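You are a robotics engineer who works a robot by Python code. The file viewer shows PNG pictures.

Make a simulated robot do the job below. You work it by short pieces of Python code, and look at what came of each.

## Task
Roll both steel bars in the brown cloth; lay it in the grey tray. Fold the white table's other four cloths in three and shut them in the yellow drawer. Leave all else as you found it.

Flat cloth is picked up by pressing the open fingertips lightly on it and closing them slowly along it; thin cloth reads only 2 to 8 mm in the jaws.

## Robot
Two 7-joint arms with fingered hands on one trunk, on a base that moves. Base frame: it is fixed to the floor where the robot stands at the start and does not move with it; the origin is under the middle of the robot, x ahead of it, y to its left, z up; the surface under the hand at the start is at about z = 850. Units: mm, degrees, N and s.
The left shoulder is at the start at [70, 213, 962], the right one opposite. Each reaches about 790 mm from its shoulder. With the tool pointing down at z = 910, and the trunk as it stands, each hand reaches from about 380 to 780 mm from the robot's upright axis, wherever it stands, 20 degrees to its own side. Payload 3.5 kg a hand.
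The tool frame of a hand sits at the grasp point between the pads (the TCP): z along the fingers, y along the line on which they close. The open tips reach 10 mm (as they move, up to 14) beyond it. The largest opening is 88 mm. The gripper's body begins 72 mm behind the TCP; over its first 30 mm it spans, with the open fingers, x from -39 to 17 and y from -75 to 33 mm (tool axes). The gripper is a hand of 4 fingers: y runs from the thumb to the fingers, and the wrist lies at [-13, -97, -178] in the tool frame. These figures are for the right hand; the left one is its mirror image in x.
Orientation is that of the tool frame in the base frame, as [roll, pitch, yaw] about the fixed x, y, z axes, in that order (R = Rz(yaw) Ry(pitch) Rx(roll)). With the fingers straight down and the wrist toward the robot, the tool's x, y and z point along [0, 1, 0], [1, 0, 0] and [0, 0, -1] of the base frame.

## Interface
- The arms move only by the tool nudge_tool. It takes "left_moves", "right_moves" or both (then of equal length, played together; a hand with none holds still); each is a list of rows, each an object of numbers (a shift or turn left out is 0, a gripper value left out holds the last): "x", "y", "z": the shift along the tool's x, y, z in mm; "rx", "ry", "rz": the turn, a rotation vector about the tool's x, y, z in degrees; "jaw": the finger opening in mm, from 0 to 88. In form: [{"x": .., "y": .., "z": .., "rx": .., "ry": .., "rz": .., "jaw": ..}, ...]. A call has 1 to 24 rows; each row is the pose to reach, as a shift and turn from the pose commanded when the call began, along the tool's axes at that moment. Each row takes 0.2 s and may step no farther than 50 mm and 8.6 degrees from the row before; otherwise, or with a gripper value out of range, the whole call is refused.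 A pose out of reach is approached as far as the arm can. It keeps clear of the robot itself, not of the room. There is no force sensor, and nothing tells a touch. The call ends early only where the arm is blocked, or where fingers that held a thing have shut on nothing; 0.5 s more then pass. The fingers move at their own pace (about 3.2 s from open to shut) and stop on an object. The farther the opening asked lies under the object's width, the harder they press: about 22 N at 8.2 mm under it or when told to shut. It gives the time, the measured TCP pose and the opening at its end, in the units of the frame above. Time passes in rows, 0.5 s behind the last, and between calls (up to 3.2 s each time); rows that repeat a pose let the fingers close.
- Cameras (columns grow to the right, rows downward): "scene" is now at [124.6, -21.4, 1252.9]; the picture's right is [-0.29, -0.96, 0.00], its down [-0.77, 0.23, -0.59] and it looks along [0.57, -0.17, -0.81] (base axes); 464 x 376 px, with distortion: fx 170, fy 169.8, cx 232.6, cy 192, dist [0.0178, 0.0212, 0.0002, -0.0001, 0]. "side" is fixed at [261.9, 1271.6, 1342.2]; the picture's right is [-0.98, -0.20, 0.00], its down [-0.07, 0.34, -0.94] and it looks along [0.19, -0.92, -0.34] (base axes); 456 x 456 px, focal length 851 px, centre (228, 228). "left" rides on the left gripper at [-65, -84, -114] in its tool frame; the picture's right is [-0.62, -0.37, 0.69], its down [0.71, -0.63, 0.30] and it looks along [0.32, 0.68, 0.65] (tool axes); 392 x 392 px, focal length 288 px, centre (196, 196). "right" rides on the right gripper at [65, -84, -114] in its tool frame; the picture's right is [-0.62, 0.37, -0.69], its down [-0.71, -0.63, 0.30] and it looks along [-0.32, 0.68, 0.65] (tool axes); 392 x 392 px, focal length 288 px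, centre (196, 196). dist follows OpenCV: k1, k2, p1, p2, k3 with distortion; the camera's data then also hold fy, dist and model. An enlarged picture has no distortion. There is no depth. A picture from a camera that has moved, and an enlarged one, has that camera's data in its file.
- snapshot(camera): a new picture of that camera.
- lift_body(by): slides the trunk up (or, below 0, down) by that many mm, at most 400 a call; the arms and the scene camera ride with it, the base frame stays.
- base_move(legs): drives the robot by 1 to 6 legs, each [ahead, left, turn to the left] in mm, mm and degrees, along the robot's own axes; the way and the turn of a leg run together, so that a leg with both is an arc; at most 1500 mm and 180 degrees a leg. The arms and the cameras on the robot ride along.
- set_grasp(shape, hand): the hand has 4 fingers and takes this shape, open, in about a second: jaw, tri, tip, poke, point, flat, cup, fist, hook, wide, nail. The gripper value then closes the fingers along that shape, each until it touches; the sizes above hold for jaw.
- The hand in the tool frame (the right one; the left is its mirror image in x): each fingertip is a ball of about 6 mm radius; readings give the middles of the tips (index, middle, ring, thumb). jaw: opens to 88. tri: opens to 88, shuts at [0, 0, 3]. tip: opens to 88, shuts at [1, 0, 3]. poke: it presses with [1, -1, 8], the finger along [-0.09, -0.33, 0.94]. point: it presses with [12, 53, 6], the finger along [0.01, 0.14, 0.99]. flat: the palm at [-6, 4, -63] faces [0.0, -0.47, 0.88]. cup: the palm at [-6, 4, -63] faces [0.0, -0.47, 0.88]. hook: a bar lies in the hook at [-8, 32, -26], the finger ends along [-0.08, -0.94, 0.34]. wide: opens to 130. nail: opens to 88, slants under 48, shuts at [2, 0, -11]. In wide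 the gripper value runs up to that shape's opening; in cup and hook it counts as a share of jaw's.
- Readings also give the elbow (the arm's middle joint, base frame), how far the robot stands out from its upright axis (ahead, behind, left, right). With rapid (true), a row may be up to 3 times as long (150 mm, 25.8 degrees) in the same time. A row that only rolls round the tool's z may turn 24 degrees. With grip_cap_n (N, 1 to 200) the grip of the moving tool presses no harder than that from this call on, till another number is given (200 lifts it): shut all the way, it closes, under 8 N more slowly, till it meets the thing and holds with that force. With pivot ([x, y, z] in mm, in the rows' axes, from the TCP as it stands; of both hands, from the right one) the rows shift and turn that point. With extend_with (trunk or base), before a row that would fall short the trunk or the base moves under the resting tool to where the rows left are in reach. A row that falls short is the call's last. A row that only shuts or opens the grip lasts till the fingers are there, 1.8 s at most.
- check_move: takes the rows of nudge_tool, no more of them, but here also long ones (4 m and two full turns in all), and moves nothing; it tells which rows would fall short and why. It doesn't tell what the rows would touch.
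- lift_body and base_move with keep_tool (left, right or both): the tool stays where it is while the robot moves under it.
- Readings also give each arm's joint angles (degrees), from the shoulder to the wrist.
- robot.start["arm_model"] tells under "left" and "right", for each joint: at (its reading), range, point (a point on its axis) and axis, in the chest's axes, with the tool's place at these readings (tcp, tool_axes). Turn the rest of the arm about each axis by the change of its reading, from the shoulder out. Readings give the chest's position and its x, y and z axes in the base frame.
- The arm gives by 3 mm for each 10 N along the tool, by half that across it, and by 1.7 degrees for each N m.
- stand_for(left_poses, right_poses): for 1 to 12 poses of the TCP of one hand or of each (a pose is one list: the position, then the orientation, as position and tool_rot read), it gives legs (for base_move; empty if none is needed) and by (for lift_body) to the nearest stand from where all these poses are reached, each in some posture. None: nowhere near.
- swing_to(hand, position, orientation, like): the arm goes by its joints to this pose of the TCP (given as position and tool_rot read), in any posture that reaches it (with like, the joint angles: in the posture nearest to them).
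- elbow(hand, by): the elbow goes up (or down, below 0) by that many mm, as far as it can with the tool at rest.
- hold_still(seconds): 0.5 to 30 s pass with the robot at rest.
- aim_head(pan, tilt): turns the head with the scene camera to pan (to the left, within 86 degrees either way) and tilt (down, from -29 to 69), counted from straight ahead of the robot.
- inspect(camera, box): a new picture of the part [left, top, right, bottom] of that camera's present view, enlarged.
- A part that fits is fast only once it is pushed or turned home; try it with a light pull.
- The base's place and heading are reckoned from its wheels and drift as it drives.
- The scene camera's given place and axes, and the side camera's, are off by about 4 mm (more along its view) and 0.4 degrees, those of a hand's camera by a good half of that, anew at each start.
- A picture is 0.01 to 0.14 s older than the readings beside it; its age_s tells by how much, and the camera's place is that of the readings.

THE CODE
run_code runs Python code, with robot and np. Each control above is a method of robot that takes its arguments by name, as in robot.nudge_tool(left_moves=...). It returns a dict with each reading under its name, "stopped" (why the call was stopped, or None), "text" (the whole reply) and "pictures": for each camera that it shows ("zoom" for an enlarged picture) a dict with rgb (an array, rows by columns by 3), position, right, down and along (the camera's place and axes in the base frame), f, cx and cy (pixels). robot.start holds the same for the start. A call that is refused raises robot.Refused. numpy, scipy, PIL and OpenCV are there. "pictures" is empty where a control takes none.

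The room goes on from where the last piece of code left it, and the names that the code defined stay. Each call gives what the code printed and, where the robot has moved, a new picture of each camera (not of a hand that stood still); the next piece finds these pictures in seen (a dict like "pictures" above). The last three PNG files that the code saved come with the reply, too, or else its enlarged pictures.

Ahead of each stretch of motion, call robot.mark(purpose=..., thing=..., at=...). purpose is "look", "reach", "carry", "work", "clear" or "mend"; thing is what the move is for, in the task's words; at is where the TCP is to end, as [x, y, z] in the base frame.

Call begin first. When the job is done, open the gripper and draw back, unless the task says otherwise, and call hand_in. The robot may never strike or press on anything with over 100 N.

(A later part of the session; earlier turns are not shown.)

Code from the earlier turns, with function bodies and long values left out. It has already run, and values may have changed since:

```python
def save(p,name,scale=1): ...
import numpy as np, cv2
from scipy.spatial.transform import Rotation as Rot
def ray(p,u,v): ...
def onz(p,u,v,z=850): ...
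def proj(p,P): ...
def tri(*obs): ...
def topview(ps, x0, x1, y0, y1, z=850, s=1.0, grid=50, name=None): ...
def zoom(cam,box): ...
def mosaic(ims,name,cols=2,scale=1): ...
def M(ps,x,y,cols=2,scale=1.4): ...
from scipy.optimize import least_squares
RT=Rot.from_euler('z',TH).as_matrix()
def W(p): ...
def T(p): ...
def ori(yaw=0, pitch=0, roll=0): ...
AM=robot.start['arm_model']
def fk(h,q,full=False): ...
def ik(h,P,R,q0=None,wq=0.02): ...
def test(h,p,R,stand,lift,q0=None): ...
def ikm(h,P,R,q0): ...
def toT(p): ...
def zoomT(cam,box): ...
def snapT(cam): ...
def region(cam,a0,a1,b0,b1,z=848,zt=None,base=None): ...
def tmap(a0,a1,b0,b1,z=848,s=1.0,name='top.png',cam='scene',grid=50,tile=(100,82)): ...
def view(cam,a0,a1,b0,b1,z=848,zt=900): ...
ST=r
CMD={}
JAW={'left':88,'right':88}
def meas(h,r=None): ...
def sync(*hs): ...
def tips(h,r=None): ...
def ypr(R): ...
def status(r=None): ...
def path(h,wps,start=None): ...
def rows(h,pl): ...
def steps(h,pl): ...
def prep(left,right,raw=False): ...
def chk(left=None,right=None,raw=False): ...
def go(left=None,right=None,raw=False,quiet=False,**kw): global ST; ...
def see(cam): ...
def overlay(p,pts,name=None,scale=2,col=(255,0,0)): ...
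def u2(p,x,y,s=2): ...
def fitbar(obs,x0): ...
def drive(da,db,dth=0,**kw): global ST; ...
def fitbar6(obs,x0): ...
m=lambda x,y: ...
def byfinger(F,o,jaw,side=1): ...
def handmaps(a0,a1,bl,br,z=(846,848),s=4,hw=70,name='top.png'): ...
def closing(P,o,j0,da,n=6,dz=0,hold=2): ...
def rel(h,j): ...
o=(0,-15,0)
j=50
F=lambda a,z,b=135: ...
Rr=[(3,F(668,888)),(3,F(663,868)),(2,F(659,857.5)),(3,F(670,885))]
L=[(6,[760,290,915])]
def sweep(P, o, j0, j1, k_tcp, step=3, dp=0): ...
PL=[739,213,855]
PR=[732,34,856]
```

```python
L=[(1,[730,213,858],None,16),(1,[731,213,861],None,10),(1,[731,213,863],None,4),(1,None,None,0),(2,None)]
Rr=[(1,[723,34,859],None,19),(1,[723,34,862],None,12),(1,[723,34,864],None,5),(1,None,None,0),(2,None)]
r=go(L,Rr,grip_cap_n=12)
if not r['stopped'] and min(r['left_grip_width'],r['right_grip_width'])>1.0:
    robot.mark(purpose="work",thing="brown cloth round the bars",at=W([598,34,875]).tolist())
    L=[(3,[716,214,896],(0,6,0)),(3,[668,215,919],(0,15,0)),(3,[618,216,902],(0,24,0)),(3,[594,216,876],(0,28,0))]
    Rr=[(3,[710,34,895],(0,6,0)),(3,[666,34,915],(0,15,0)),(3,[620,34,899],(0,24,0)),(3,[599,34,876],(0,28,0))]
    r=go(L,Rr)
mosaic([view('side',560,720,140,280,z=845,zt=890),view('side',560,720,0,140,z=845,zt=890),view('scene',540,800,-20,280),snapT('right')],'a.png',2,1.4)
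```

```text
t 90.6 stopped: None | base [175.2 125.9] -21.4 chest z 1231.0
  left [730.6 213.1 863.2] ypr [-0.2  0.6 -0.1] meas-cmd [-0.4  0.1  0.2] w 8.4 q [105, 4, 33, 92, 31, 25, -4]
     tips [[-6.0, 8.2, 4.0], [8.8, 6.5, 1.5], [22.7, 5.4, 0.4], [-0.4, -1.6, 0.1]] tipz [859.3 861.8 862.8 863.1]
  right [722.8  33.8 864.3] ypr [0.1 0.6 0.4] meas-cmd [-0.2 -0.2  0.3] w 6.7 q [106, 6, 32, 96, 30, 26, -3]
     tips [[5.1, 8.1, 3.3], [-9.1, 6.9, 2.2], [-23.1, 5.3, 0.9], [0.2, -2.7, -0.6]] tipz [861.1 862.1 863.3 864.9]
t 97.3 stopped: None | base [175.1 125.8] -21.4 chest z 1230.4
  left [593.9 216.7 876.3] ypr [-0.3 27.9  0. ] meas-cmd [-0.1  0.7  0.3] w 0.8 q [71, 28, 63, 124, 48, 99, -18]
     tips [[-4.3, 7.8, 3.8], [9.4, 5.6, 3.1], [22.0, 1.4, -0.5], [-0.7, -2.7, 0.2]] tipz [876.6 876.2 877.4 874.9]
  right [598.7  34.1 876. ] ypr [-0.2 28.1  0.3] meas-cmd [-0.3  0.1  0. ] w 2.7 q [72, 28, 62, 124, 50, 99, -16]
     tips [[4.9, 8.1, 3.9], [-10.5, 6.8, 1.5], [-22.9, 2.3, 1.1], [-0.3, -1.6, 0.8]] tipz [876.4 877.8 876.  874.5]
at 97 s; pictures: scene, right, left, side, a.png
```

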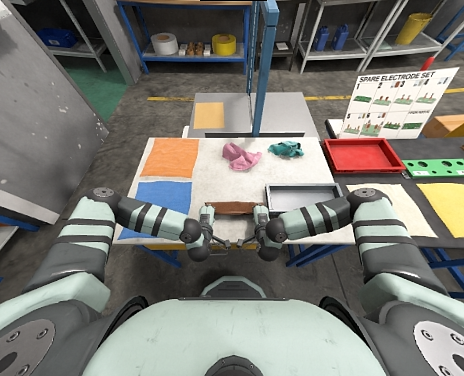

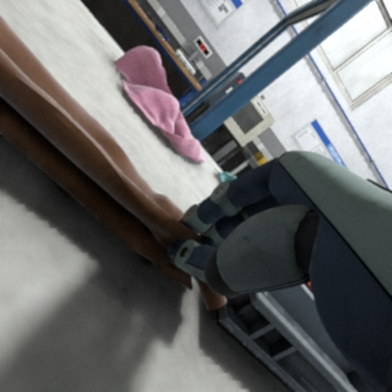

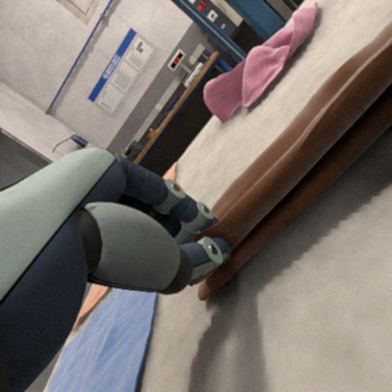

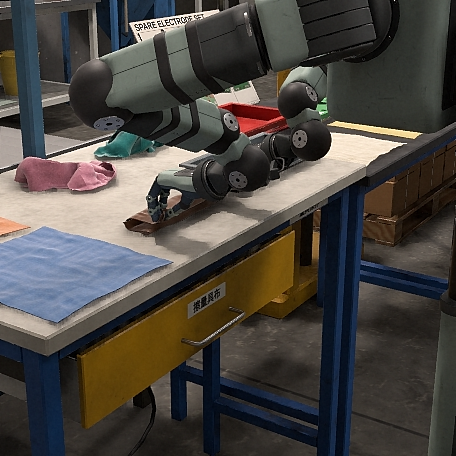

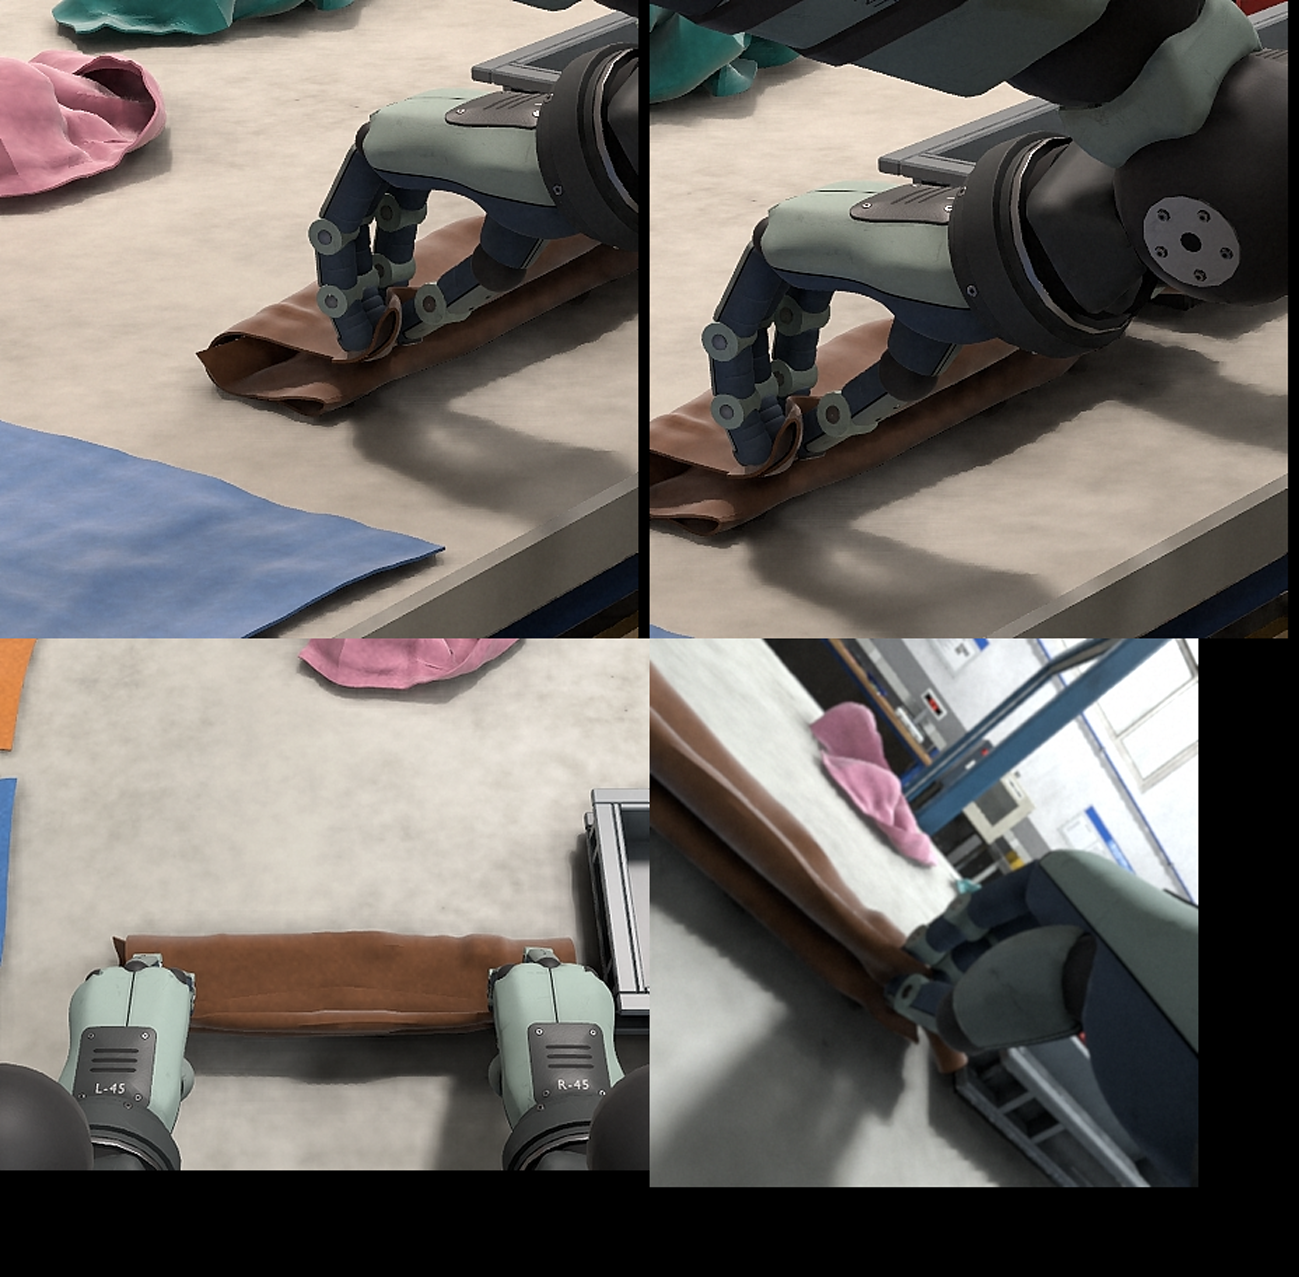

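```python
robot.mark(purpose="clear",thing="brown cloth",at=W([600,110,905]).tolist())
def rel2(P,o,j): return np.array(P,float)-ori(*o)[:,1]*(j/2-2)
L=[(2,[588,216,873]),(4,rel2([588,216,876],(0,20,0),26),(0,20,0),(26,)),(3,[578,222,905],(0,8,0),40),(4,[600,290,925],(0,0,0))]
Rr=[(2,[592,34,873]),(4,rel2([592,34,876],(0,20,0),26),(0,20,0),(26,)),(3,[584,36,905],(0,8,0),50),(4,[600,70,912],(0,-10,0))]
r=go(L,Rr)
mosaic([view('side',540,700,140,280,z=845,zt=890),view('side',540,700,0,140,z=845,zt=890),view('scene',520,720,-20,280),snapT('left')],'a.png',2,1.4)
```

```text
t 101.1 stopped: None | base [175.1 125.8] -21.4 chest z 1231.4
  left [598.9 289.5 925.5] ypr [ 0.3 -0.   0.2] meas-cmd [-1.1 -0.5  0.5] w 38.9 q [8, 26, 147, 132, -34, 95, -173]
     tips [[-4.9, 26.3, 2.8], [8.9, 25.3, 2.7], [23.3, 25.9, -0.4], [-0.2, -25.9, 2.5]] tipz [922.7 922.8 926.  923. ]
  right [599.7  70.1 911.5] ypr [-0.1 -9.7  0.3] meas-cmd [-0.3  0.1 -0.5] w 50.4 q [18, 12, 139, 120, -13, 105, -149]
     tips [[5.5, 30.7, 2.6], [-8.8, 30.7, 4.6], [-23.5, 32.0, 1.2], [0.1, -32.4, 2.8]] tipz [903.8 901.7 904.8 914.2]
at 101 s; pictures: scene, right, left, side, a.png
```

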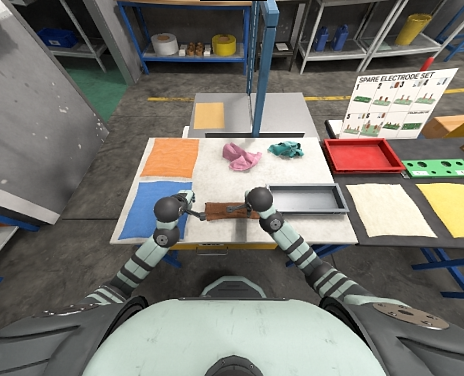

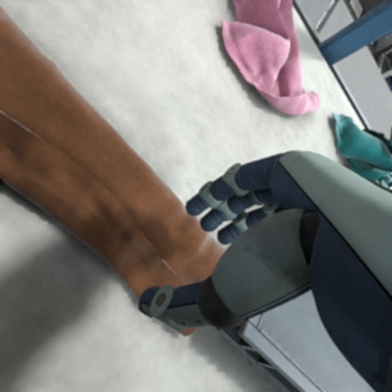

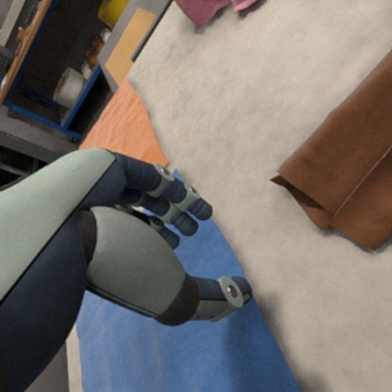

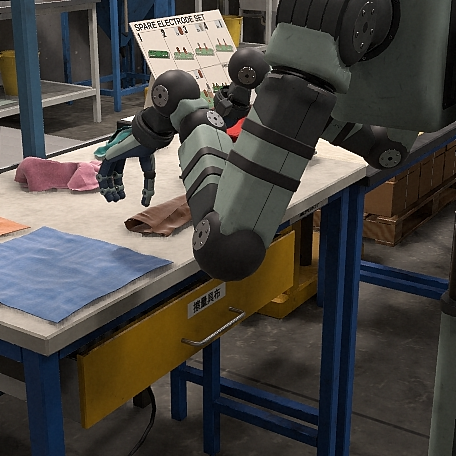

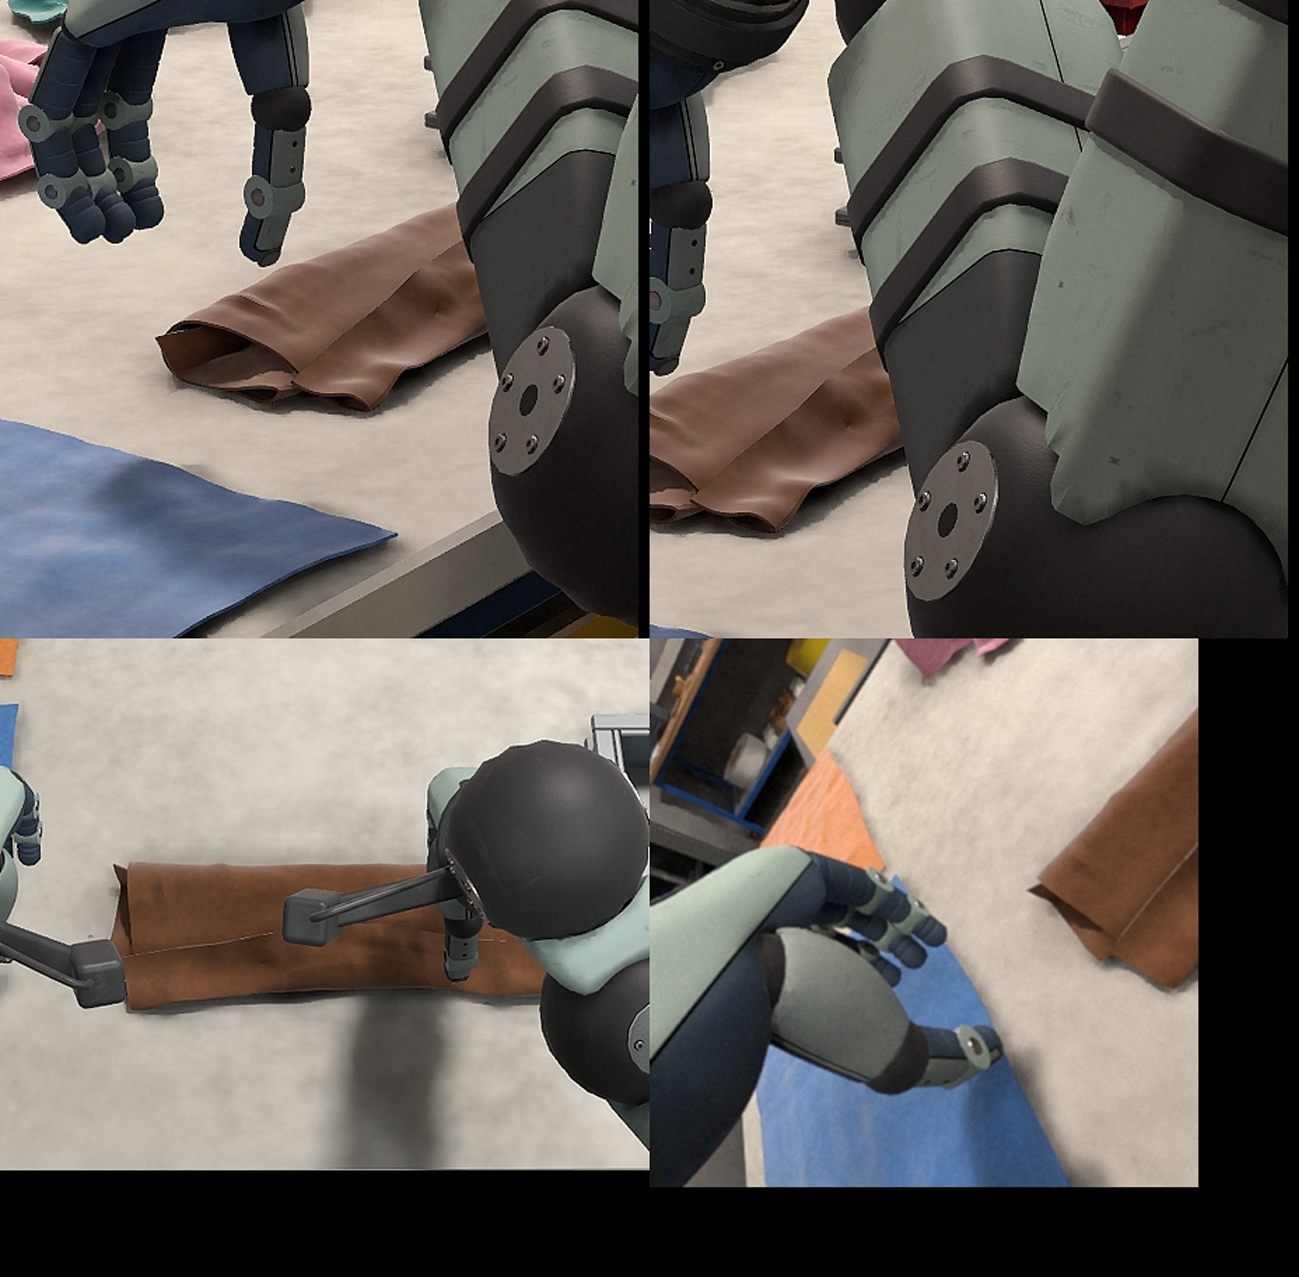

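```python
for h in ('left','right'): print(h,T(ST[h+'_elbow']).round())
def chestP(h):
    P,R=meas(h); c=T(ST['chest position']); Rc=RT.T@np.array(ST['chest axes']).T
    return c,Rc
print(chestP('left'))
# swivel path at fixed tool pose
def swivel(h,n=25,dz=20):
    q=np.array(ST[h+'_joint angles'],float); P,R,pts=fk(h,q,True); rg=np.array(AM[h]['range'])
    z=pts[3][2]
    for k in range(n):
        z+=dz; q0=q.copy()
        def f(q):
            p,r,pt=fk(h,q,True); return np.r_[p-P,Rot.from_matrix(r@R.T).as_rotvec()*200,0.05*(pt[3][2]-z),0.002*(q-q0)]
        s=least_squares(f,np.clip(q,rg[:,0]+.1,rg[:,1]-.1),bounds=(rg[:,0],rg[:,1])); q=s.x
        if k%2==0: print(q.round(),np.linalg.norm(s.fun[:6]).round(1),fk(h,q,True)[2][3].round())
swivel('left'); swivel('right')
```

```text
left [304. 455. 966.]
right [ 356. -130.  961.]
(array([ 175.5246407 ,  127.80649635, 1231.4       ]), array([[ 1.00004856e+00, -3.15113877e-03,  2.10012971e-03],
       [ 3.15113877e-03,  1.00004856e+00,  3.99318410e-04],
       [-2.10000000e-03, -4.00000000e-04,  1.00000000e+00]]))
[   8.   26.  147.  132.  -33.   95. -172.] 0.5 [ 129.  327. -266.]
[   8.   27.  146.  132.  -34.   95. -172.] 0.8 [ 131.  330. -264.]
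[  10.   28.  144.  132.  -36.   95. -172.] 1.5 [ 136.  336. -260.]
[  11.   29.  141.  132.  -39.   95. -172.] 2.2 [ 141.  342. -256.]
[  13.   31.  138.  132.  -42.   96. -172.] 3.0 [ 147.  349. -250.]
[  15.   33.  135.  132.  -46.   96. -172.] 3.9 [ 155.  357. -243.]
[  19.   35.  129.  132.  -51.   96. -172.] 5.1 [ 166.  366. -233.]
[  24.   38.  121.  132.  -58.   97. -172.] 6.7 [ 183.  377. -218.]
[  50.   43.   87.  131.  -84.  100. -172.] 11.2 [ 249.  391. -151.]
[  50.   43.   87.  131.  -84.  100. -172.] 11.2 [ 249.  391. -151.]
[  50.   43.   87.  131.  -84.  100. -172.] 11.2 [ 249.  391. -151.]
[  50.   43.   87.  131.  -84.  101. -172.] 11.2 [ 249.  391. -151.]
[  50.   43.   87.  131.  -84.  101. -172.] 11.2 [ 249.  391. -151.]
[  26.   18.  126.  119.  -36.  106. -159.] 0.0 [ 210. -283. -250.]
[  40.   22.  106.  116.  -67.  110. -170.] 0.0 [ 258. -299. -210.]
[  44.   23.  101.  116.  -72.  111. -172.] 0.4 [ 268. -300. -200.]
[  45.   23.  100.  116.  -74.  112. -172.] 1.0 [ 272. -300. -196.]
[  46.   23.   98.  116.  -75.  112. -172.] 1.6 [ 275. -300. -192.]
[  47.   23.   97.  115.  -77.  113. -172.] 2.3 [ 279. -301. -188.]
[  49.   23.   95.  115.  -79.  113. -172.] 3.1 [ 284. -301. -183.]
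[  51.   23.   92.  115.  -82.  114. -172.] 4.0 [ 289. -300. -176.]
[  53.   23.   89.  115.  -84.  115. -172.] 4.8 [ 295. -300. -169.]
[  53.   23.   89.  115.  -84.  115. -172.] 4.8 [ 295. -300. -169.]
[  53.   23.   89.  115.  -84.  115. -172.] 4.8 [ 295. -300. -169.]
[  53.   23.   89.  115.  -84.  115. -172.] 4.8 [ 295. -300. -169.]
[  53.   23.   89.  115.  -84.  115. -172.] 4.9 [ 295. -300. -169.]
at 101 s; pictures: none, as the robot has not moved
```

```python
def chest():
    return T(ST['chest position']), RT.T@np.array(ST['chest axes']).T
def ikT(h,P,R,q0,wq=0.02):
    c,Rc=chest(); return ik(h,Rc.T@(np.array(P,float)-c),Rc.T@R,q0,wq)
def fkT(h,q):
    c,Rc=chest(); P,R,pts=fk(h,q,True); return c+Rc@P,Rc@R,[c+Rc@p for p in pts]
def simswing(h,q1,q0=None,n=8):
    q0=np.array(ST[h+'_joint angles'] if q0 is None else q0,float)
    for s in np.linspace(0,1,n+1):
        P,R,pts=fkT(h,q0+(q1-q0)*s); cam=P+R@np.array([65 if h=='right' else -65,-84,-114.])
        print(round(s,2),'tcp',P.round(),'ypr',ypr(R).round(),'cam',cam.round(),'elbow',pts[3].round())
qL,e=ikT('left',[640,340,970],ori(0,0,0),[119,14,35,125,45,35,10]); print(qL.round(),e); simswing('left',qL)
qR,e=ikT('right',[640,70,960],ori(0,-10,0),[113,3,42,99,42,6,4]); print(qR.round(),e); simswing('right',qR)
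```

```text
[131.  34.  27. 127.  34.  29. -15.] 0.012446035326355263
0.0 tcp [597. 289. 927.] ypr [0. 0. 0.] cam [ 513.  224. 1041.] elbow [304. 456. 965.]
0.12 tcp [640. 206. 990.] ypr [-5. 16. -4.] cam [ 522.  159. 1081.] elbow [368. 456. 989.]
0.25 tcp [ 645.  127. 1039.] ypr [-12.  28.  -8.] cam [ 506.  108. 1107.] elbow [ 422.  458. 1027.]
0.38 tcp [ 625.   67. 1056.] ypr [-22.  34. -10.] cam [ 479.   79. 1111.] elbow [ 465.  461. 1077.]
0.5 tcp [ 600.   42. 1039.] ypr [-32.  34.  -9.] cam [ 459.   77. 1095.] elbow [ 493.  465. 1135.]
0.62 tcp [ 591.   61. 1002.] ypr [-37.  26.  -8.] cam [ 458.  100. 1073.] elbow [ 506.  471. 1198.]
0.75 tcp [601. 124. 966.] ypr [-34.  16.  -7.] cam [ 478.  144. 1059.] elbow [ 503.  479. 1262.]
0.88 tcp [624. 222. 953.] ypr [-21.   6.  -4.] cam [ 514.  203. 1062.] elbow [ 483.  488. 1322.]
1.0 tcp [640. 340. 970.] ypr [0. 0. 0.] cam [ 556.  275. 1084.] elbow [ 449.  497. 1375.]
[122.   6.  44. 112.  46.  10.   9.] 0.0032903715958732104
0.0 tcp [598.  70. 913.] ypr [-0. -9.  0.] cam [ 534.  134. 1040.] elbow [ 355. -130.  961.]
0.12 tcp [640. 156. 981.] ypr [4. 9. 8.] cam [ 534.  197. 1088.] elbow [ 411. -122.  989.]
0.25 tcp [ 637.  241. 1039.] ypr [10. 23. 17.] cam [ 506.  246. 1123.] elbow [ 458. -115. 1029.]
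0.38 tcp [ 602.  307. 1064.] ypr [20. 30. 23.] cam [ 467.  275. 1134.] elbow [ 496. -109. 1077.]
0.5 tcp [ 560.  339. 1048.] ypr [32. 29. 24.] cam [ 436.  279. 1122.] elbow [ 522. -104. 1133.]
0.62 tcp [ 537.  328. 1005.] ypr [39. 20. 22.] cam [ 431.  263. 1098.] elbow [ 537. -101. 1192.]
0.75 tcp [548. 272. 959.] ypr [38.  6. 18.] cam [ 455.  233. 1077.] elbow [ 539.  -98. 1253.]
0.88 tcp [589. 182. 938.] ypr [24. -6. 11.] cam [ 507.  192. 1070.] elbow [ 528.  -97. 1315.]
1.0 tcp [640.  70. 960.] ypr [  0. -10.  -0.] cam [ 577.  135. 1087.] elbow [ 504.  -97. 1372.]
at 101 s; pictures: none, as the robot has not moved
```

```python
def track(h,q,poses,wq=0.05):
    for P,R in poses:
        q,e=ikT(h,P,R,q,wq)
    return q,e
def swiv(h,q,n=16,dz=25):
    P,R,pts=fk(h,q,True); rg=np.array(AM[h]['range']); z=pts[3][2]; out=[]
    for k in range(n):
        z+=dz; q0=q.copy()
        def f(q):
            p,r,pt=fk(h,q,True); return np.r_[p-P,Rot.from_matrix(r@R.T).as_rotvec()*200,0.05*(pt[3][2]-z),0.002*(q-q0)]
        s=least_squares(f,np.clip(q,rg[:,0]+.1,rg[:,1]-.1),bounds=(rg[:,0],rg[:,1]),max_nfev=30); q=s.x
        out.append((q.round(),np.linalg.norm(s.fun[:6]).round(1),fk(h,q,True)[2][3][2].round()))
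    return out
for h,P1 in (('left',[620,270,960]),('right',[620,20,960])):
  for pitch in (20,30,40):
    q=np.array(ST[h+'_joint angles'],float); P0,Rs=meas(h); p0=ypr(Rs)[1]
    q,e=track(h,q,[(P0+(np.array(P1)-P0)*s,ori(0,p0+(pitch-p0)*s,0)) for s in np.linspace(0.1,1,8)])
    o=swiv(h,q); print(h,pitch,q.round(),round(e,1),'maxerr',max(x[1] for x in o)); print('    ',o[3],o[7],o[-1])
```

```text
left 20 [  47.   55.  102.  137.   -3.   81. -100.] 0.4 maxerr 4.9
     (array([  88.,   36.,   36.,  135.,  -84.,   84., -133.]), np.float64(0.1), np.float64(-32.0)) (array([  92.,   32.,   30.,  135.,  -84.,   85., -127.]), np.float64(1.9), np.float64(-15.0)) (array([  97.,   27.,   22.,  136.,  -84.,   85., -118.]), np.float64(4.9), np.float64(9.0))
left 30 [ 92.  41.  56. 137.  36.  89. -29.] 0.1 maxerr 1.4
     (array([113.,   7.,   7., 137., -40.,  90., -50.]), np.float64(0.0), np.float64(91.0)) (array([114.,   4.,   4., 137., -44.,  90., -50.]), np.float64(0.5), np.float64(92.0)) (array([114.,   4.,   4., 137., -43.,  89., -49.]), np.float64(1.4), np.float64(94.0))
left 40 [ 94.  30.  43. 134.  38. 104. -13.] 0.0 maxerr 1.3
     (array([110.,  -4.,   4., 135., -26., 103., -27.]), np.float64(0.1), np.float64(74.0)) (array([110.,  -4.,   4., 135., -26., 103., -27.]), np.float64(0.5), np.float64(75.0)) (array([110.,  -4.,   4., 135., -26., 103., -26.]), np.float64(1.3), np.float64(76.0))
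right 20 [ 45.  47. 107. 135.  11.  87. -91.] 0.2 maxerr 2.8
     (array([  82.,   39.,   51.,  134.,  -52.,   88., -113.]), np.float64(0.0), np.float64(-51.0)) (array([  94.,   23.,   29.,  133.,  -84.,   91., -120.]), np.float64(0.6), np.float64(-4.0)) (array([  96.,   21.,   26.,  133.,  -84.,   92., -117.]), np.float64(2.8), np.float64(6.0))
right 30 [ 74.  42.  76. 135.  39.  94. -41.] 0.1 maxerr 1.0
     (array([101.,  27.,  35., 135., -11.,  93., -55.]), np.float64(0.0), np.float64(27.0)) (array([109.,  -1.,   6., 134., -64.,  95., -68.]), np.float64(0.2), np.float64(69.0)) (array([109.,  -0.,   6., 134., -63.,  95., -67.]), np.float64(1.0), np.float64(70.0))
right 40 [ 81.  33.  62. 132.  46. 106. -21.] 0.0 maxerr 1.0
     (array([104.,  11.,  24., 133.,  -7., 105., -33.]), np.float64(0.0), np.float64(44.0)) (array([108.,  -7.,   7., 132., -40., 106., -41.]), np.float64(0.3), np.float64(64.0)) (array([108.,  -7.,   7., 133., -40., 105., -41.]), np.float64(1.0), np.float64(65.0))
at 101 s; pictures: none, as the robot has not moved
```

```python
sync()
robot.mark(purpose="mend",thing="arm posture before lifting the roll",at=W([630,20,960]).tolist())
r=go([(6,[630,285,960],(0,33,0))],[(6,[630,20,960],(0,33,0))])
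for h in ('left','right'): print(h,T(ST[h+'_elbow']).round())
```

```text
t 102.6 stopped: None | base [175.1 125.8] -21.4 chest z 1231.2
  left [617.3 289.3 944.1] ypr [-0.1 17.9 -0.3] meas-cmd [-12.7   4.3 -15.9] w 38.9 q [38, 56, 103, 136, -29, 76, -126]
     tips [[-4.9, 26.3, 2.8], [8.9, 25.3, 2.7], [23.3, 25.9, -0.4], [-0.2, -25.9, 2.5]] tipz [949.5 949.3 952.3 933.8]
  right [619.6  35.7 943.7] ypr [ 0.2 18.7 -0.1] meas-cmd [-10.4  15.7 -16.3] w 50.4 q [49, 44, 100, 132, 10, 88, -88]
     tips [[5.5, 30.7, 2.6], [-8.8, 30.7, 4.6], [-23.5, 32.0, 1.2], [0.1, -32.4, 2.8]] tipz [951.1 949.2 952.9 930.7]
left [ 362.  571. 1087.]
right [ 423. -268. 1082.]
at 103 s; pictures: scene, right, left, side
```

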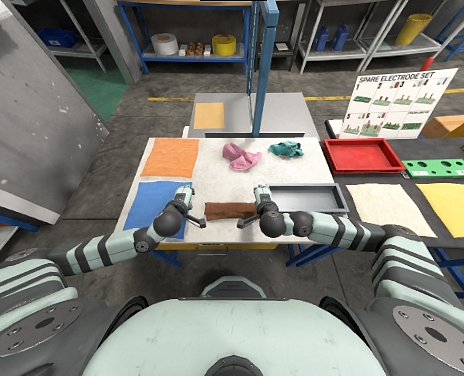

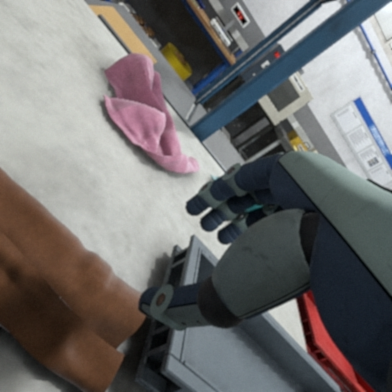

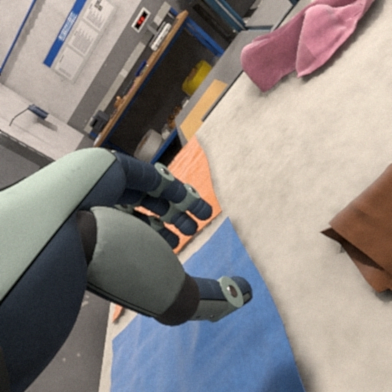

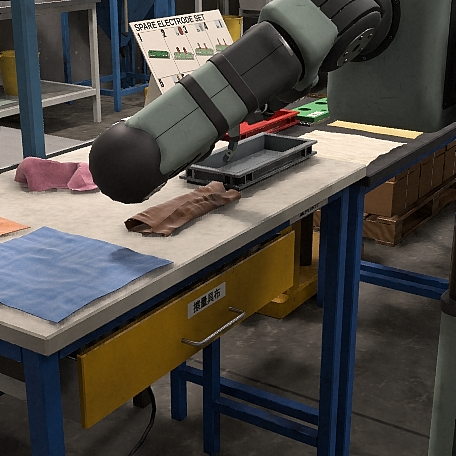

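```python
print(r['text'][:700]); print([k for k in r.keys()])
sync()
qL,e=ikT('left',[650,345,965],ori(0,0,0),[119,14,35,125,45,35,10]); print(qL.round(),e); simswing('left',qL,n=6)
qR,e=ikT('right',[650,60,950],ori(0,-10,0),[113,3,42,99,42,6,4]); print(qR.round(),e); simswing('right',qR,n=6)
qL2,e=ikT('left',[630,290,955],ori(0,25,0),[105,20,30,130,0,80,-40]); print(qL2.round(),e); simswing('left',qL2,n=4)
qR2,e=ikT('right',[630,35,955],ori(0,25,0),[100,20,40,130,10,85,-35]); print(qR2.round(),e); simswing('right',qR2,n=4)
```

```text
time_s: 102.6
left_position: [680.4, 42.3, 944.1]
left_tool_rot: [162.1, 0.3, 68.3]
left_grip_width: 38.9
left_shape: jaw
left_fingertips: [[-4.9, 26.3, 2.8], [8.9, 25.3, 2.7], [23.3, 25.9, -0.4], [-0.2, -25.9, 2.5]]
left_joint angles: [37.8, 56.2, 102.6, 136.3, -29.1, 76.5, -125.5]
left_elbow: [546.1, 398.0, 1087.1]
left hand out of reach, approached as far as the arm can: row 4 (row 4: the arm can't take that pose from this posture; short by 6.0 mm and 4.0 degrees)
right_position: [589.4, -194.4, 943.7]
right_tool_rot: [161.3, 0.1, 68.6]
right_grip_width: 50.4
right_shape: jaw
right_fingertips: [[5.5, 30.7, 2.6], [-8.8, 30.7, 4.6], [-23.5, 32.0, 1.2], [0.1, -32.4, 2.8]]
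right_joint angles:
['stopped', 'text', 'time_s', 'left_position', 'left_tool_rot', 'left_grip_width', 'left_shape', 'left_fingertips', 'left_joint angles', 'left_elbow', 'left hand out of reach, approached as far as the arm can', 'right_position', 'right_tool_rot', 'right_grip_width', 'right_shape', 'right_fingertips', 'right_joint angles', 'right_elbow', "left joints allow a turn about the tool's z of", "right joints allow a turn about the tool's z of", 'trunk travel left (down, up)', 'robot x, y, heading', 'stands out', 'chest position', 'chest axes', 'head pan, tilt', 'pictures']
[130.  35.  27. 124.  32.  28. -17.] 0.012941226018264945
0.0 tcp [615. 289. 945.] ypr [-0. 18. -0.] cam [ 500.  225. 1028.] elbow [ 361.  570. 1087.]
0.17 tcp [627. 221. 965.] ypr [-6. 23. -8.] cam [ 497.  187. 1044.] elbow [ 403.  558. 1110.]
0.33 tcp [623. 172. 970.] ypr [-14.  24. -13.] cam [ 489.  166. 1050.] elbow [ 439.  545. 1146.]
0.5 tcp [614. 156. 960.] ypr [-20.  20. -14.] cam [ 486.  165. 1050.] elbow [ 465.  533. 1194.]
0.67 tcp [614. 182. 944.] ypr [-21.  13. -12.] cam [ 497.  185. 1048.] elbow [ 477.  521. 1251.]
0.83 tcp [629. 247. 940.] ypr [-15.   4.  -7.] cam [ 526.  224. 1054.] elbow [ 473.  509. 1311.]
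1.0 tcp [650. 345. 965.] ypr [ 0. -0.  0.] cam [ 566.  280. 1079.] elbow [ 451.  498. 1371.]
[121.   8.  42. 110.  44.  11.   6.] 0.0028446038301883714
0.0 tcp [618.  35. 945.] ypr [ 0. 19. -0.] cam [ 501.  100. 1025.] elbow [ 423. -268. 1082.]
0.17 tcp [621. 115. 956.] ypr [ 8. 21. 11.] cam [ 493.  141. 1043.] elbow [ 464. -242. 1109.]
0.33 tcp [606. 171. 957.] ypr [16. 18. 17.] cam [ 483.  165. 1052.] elbow [ 497. -215. 1149.]
0.5 tcp [591. 192. 944.] ypr [22. 12. 19.] cam [ 482.  173. 1053.] elbow [ 520. -187. 1197.]
0.67 tcp [591. 177. 928.] ypr [23.  2. 17.] cam [ 498.  168. 1053.] elbow [ 530. -159. 1252.]
0.83 tcp [612. 129. 924.] ypr [16. -7. 10.] cam [ 534.  153. 1057.] elbow [ 526. -131. 1309.]
1.0 tcp [650.  60. 950.] ypr [ -0. -10.  -0.] cam [ 587.  125. 1077.] elbow [ 508. -104. 1364.]
[107.  40.  33. 136.   1.  78. -49.] 0.02931821821438447
0.0 tcp [615. 289. 945.] ypr [-0. 18. -0.] cam [ 500.  225. 1028.] elbow [ 361.  570. 1087.]
0.25 tcp [609. 236. 950.] ypr [-2. 19. -6.] cam [ 490.  187. 1036.] elbow [ 408.  556. 1113.]
0.5 tcp [604. 216. 948.] ypr [-3. 19. -7.] cam [ 481.  172. 1034.] elbow [ 446.  542. 1155.]
0.75 tcp [609. 234. 945.] ypr [-3. 21. -4.] cam [ 485.  185. 1025.] elbow [ 470.  529. 1212.]
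1.0 tcp [630. 290. 955.] ypr [-0. 25. -0.] cam [ 506.  225. 1023.] elbow [ 476.  518. 1277.]
[ 79.  40.  64. 132.  -4.  89. -75.] 0.050895033571899166
0.0 tcp [618.  35. 945.] ypr [ 0. 19. -0.] cam [ 501.  100. 1025.] elbow [ 423. -268. 1082.]
0.25 tcp [618.  45. 948.] ypr [ 1. 20.  1.] cam [ 499.  108. 1027.] elbow [ 441. -264. 1102.]
0.5 tcp [620.  49. 951.] ypr [ 1. 22.  1.] cam [ 499.  110. 1027.] elbow [ 457. -261. 1124.]
0.75 tcp [624.  45. 952.] ypr [ 1. 23.  1.] cam [ 501.  108. 1025.] elbow [ 470. -258. 1148.]
1.0 tcp [630.  35. 955.] ypr [ 0. 25.  0.] cam [ 506.  100. 1023.] elbow [ 480. -255. 1174.]
at 103 s; pictures: none, as the robot has not moved
```

```python
def swing(h,P,o,like):
    global ST
    R=ori(*o) if np.ndim(o)==1 else o
    r=robot.swing_to(hand=h,position=W(P).tolist(),orientation=Rot.from_matrix(RT@R).as_euler('xyz',degrees=True).tolist(),like=[float(x) for x in like])
    ST=r; sync(h); status(); return r
_go=go
def go(left=None,right=None,raw=False,quiet=False,**kw):
    global ST
    pls,n=prep(left,right,raw)
    for h in pls:
        s=steps(h,pls[h])
        if not kw.get('rapid'): assert s[0]<=49.9 and s[1]<=8.55,(h,s)
    k=int(np.ceil(n/24)); cuts=np.round(np.linspace(0,n,k+1)).astype(int)
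    for i in range(k):
        part={h:pls[h][cuts[i]:cuts[i+1]] for h in pls}
        r=robot.nudge_tool(**{h+'_moves':rows(h,part[h]) for h in part},**kw); ST=r
        for h in part:
            CMD[h]=part[h][-1][:2]; JAW[h]=part[h][-1][2]
        odd=[(k_,r[k_]) for k_ in r if any(w in k_ for w in ('reach','short','block','backed'))]
        if r['stopped'] or odd:
            r['stopped']=r['stopped'] or 'short'
            print('STOPPED',r['stopped'],odd); sync(*part.keys()); status()
            raise RuntimeError('move ended early')
    if not quiet: status()
    return r
qL,e=ikT('left',[650,400,975],ori(0,0,0),[119,14,35,125,45,35,10])
swing('left',[650,400,975],(0,0,0),qL)
qR,e=ikT('right',[650,45,970],ori(0,-10,0),[113,3,42,99,42,6,4])
swing('right',[650,45,970],(0,-10,0),qR)
ps=tmap(520,780,-380,280,z=866,s=2,grid=20)
mosaic([view('side',540,700,140,280,z=845,zt=890),view('side',540,700,0,140,z=845,zt=890)],'a.png',2,1.4)
```

```text
t 107.0 stopped: None | base [175.2 125.9] -21.4 chest z 1231.0
  left [649.7 399.7 975.1] ypr [-0.2 -0.   0. ] meas-cmd [0. 0. 0.] w 38.9 q [136, 46, 20, 124, 29, 24, -31]
     tips [[-4.9, 26.3, 2.8], [8.9, 25.3, 2.7], [23.3, 25.9, -0.4], [-0.2, -25.9, 2.5]] tipz [972.3 972.4 975.5 972.6]
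  right [619.9  36.1 944.2] ypr [ 0.2 18.6 -0. ] meas-cmd [0.3 0.4 0.5] w 50.4 q [48, 44, 101, 132, 10, 88, -88]
     tips [[5.5, 30.7, 2.6], [-8.8, 30.7, 4.6], [-23.5, 32.0, 1.2], [0.1, -32.4, 2.8]] tipz [951.5 949.6 953.3 931.2]
t 109.9 stopped: None | base [175.1 125.8] -21.4 chest z 1231.3
  left [650.3 400.4 975.1] ypr [-0.2 -0.   0. ] meas-cmd [0.6 0.7 0. ] w 38.9 q [136, 46, 20, 124, 29, 24, -31]
     tips [[-4.9, 26.3, 2.8], [8.9, 25.3, 2.7], [23.3, 25.9, -0.4], [-0.2, -25.9, 2.5]] tipz [972.3 972.4 975.5 972.6]
  right [650.1  45.4 969.7] ypr [ -0.3 -10.1  -0.1] meas-cmd [0. 0. 0.] w 50.4 q [125, 10, 42, 113, 44, 9, 6]
     tips [[5.5, 30.7, 2.6], [-8.8, 30.7, 4.6], [-23.5, 32.0, 1.2], [0.1, -32.4, 2.8]] tipz [961.7 959.8 962.9 972.6]
at 110 s; pictures: scene, right, left, side, top.png, a.png
```

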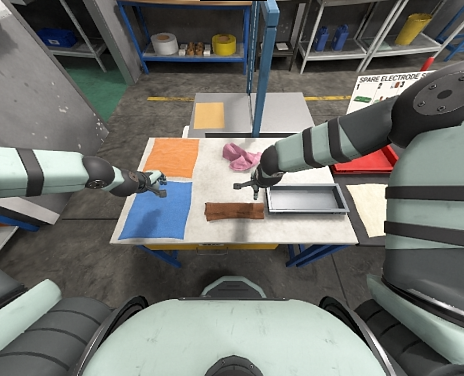

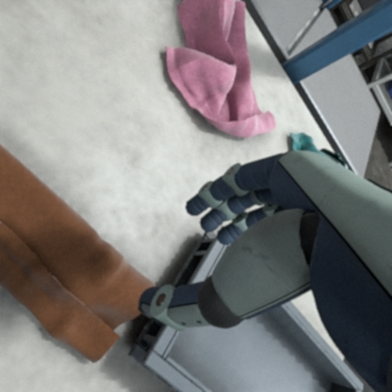

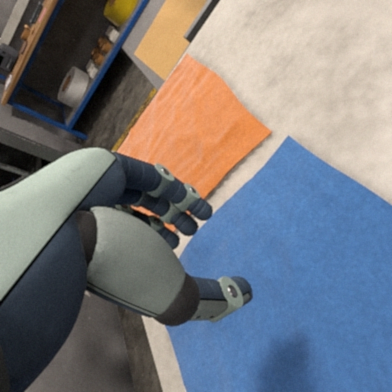

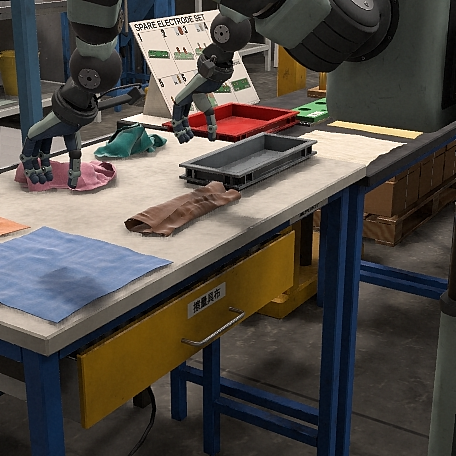

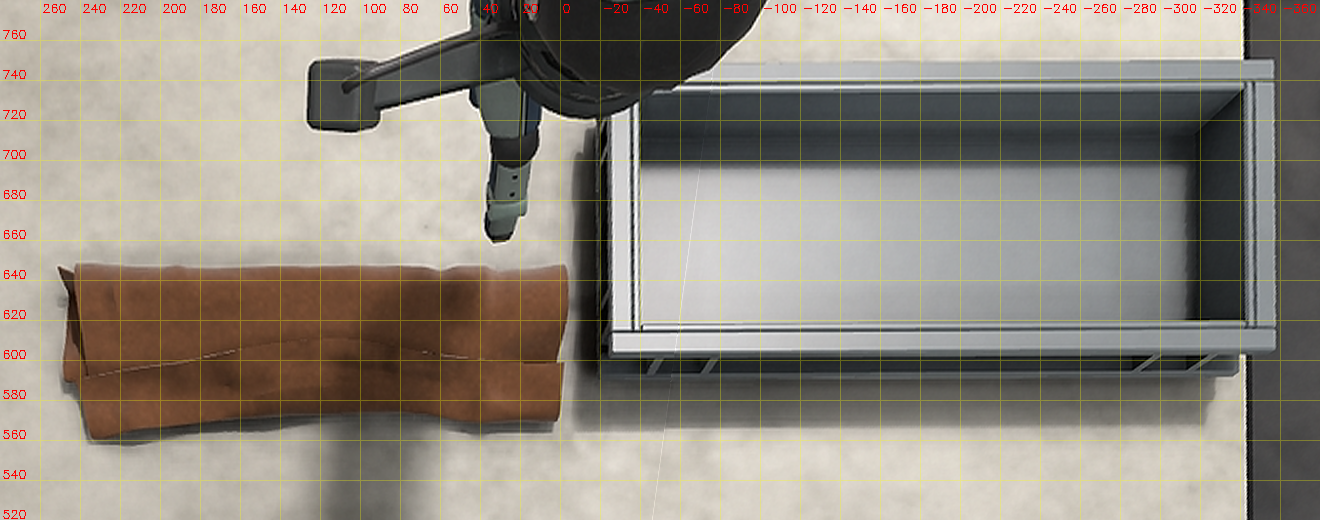

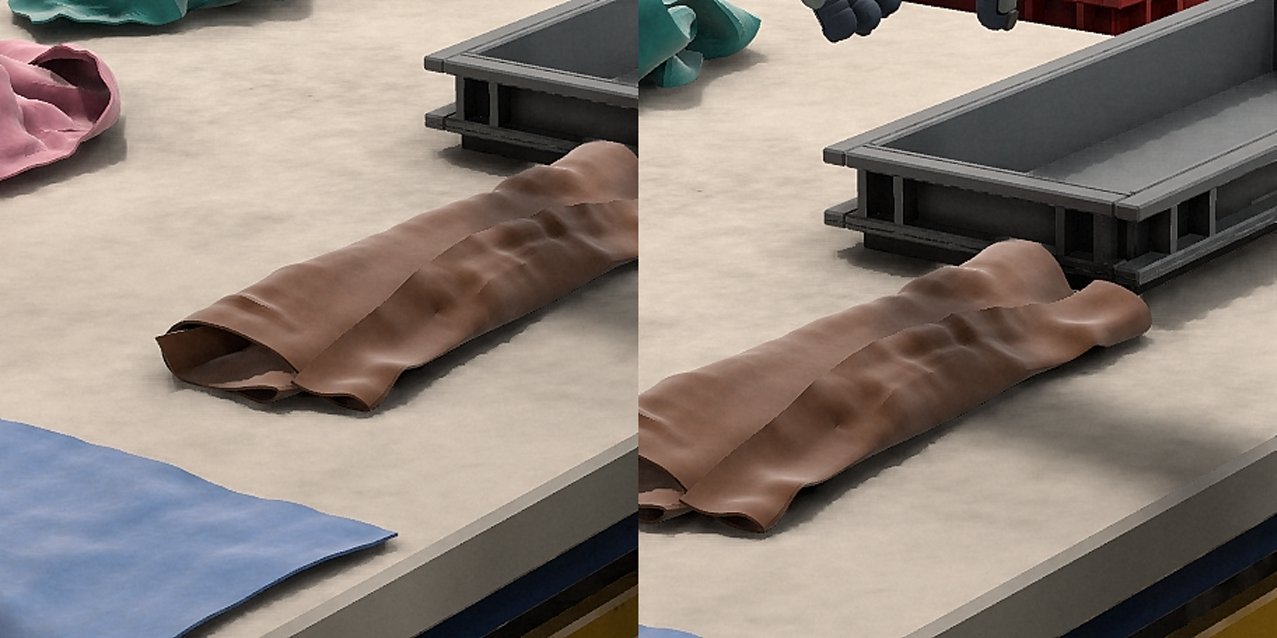

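```python
robot.mark(purpose="work",thing="brown cloth round the bars",at=W([520,130,872]).tolist())
sync()
o=(0,-16,0); j=50
F=lambda a,z,b=130: byfinger([a,b,z],o,j)
Rr=[(4,F(645,895),o,j),(2,F(634,876)),(3,F(608,875)),(2,F(594,867)),(2,F(578,859)),(3,F(553,858.5)),(3,F(560,892)),(5,[628,130,905],(0,0,0),70)]
chk(None,Rr)
```

```text
right rows 24 max step [39.4  3.2]
every row is in reach
right fingertips at the last pose, as now bent (base frame): [[662.0, -117.0, 902.0], [657.0, -130.0, 901.0], [652.0, -143.0, 904.0], [602.0, -98.0, 902.0]]
at 110 s; pictures: scene, side
```

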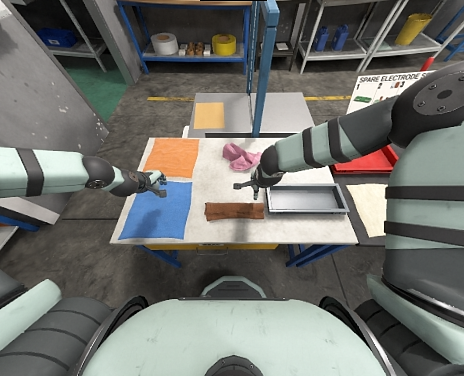

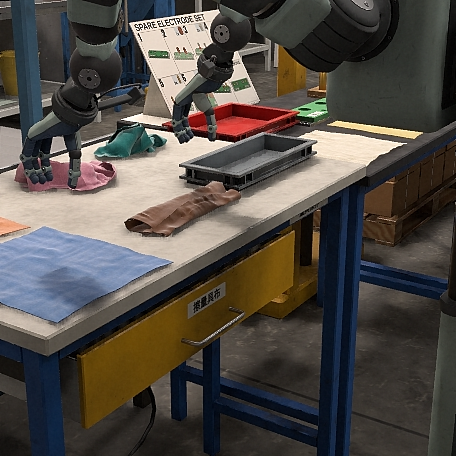

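```python
r=go(None,Rr)
hr=snapT('right')
topview(hr,520,700,-10,270,z=864,s=3.6,name='top.png',grid=20);
mosaic([view('side',540,700,140,280,z=845,zt=890),view('side',540,700,0,140,z=845,zt=890),view('scene',520,720,-20,280)],'a.png',2,1.4)
```

```text
t 115.3 stopped: None | base [175.2 125.9] -21.4 chest z 1230.6
  left [650.  400.2 975.3] ypr [-0.2 -0.   0. ] meas-cmd [-0.3 -0.1  0.2] w 38.9 q [137, 46, 20, 124, 29, 24, -31]
     tips [[-4.9, 26.3, 2.8], [8.9, 25.3, 2.7], [23.3, 25.9, -0.4], [-0.2, -25.9, 2.5]] tipz [972.5 972.6 975.7 972.8]
  right [628.5 130.4 905. ] ypr [ 0.4  0.1 -0.2] meas-cmd [ 0.5  0.4 -0. ] w 71.0 q [114, -11, 43, 109, 50, 26, 26]
     tips [[4.9, 40.8, 3.2], [-8.9, 41.5, 3.9], [-22.8, 41.7, 0.7], [0.4, -40.9, 2.6]] tipz [901.9 901.2 904.5 902.3]
at 115 s; pictures: scene, right, side, top.png, a.png
```

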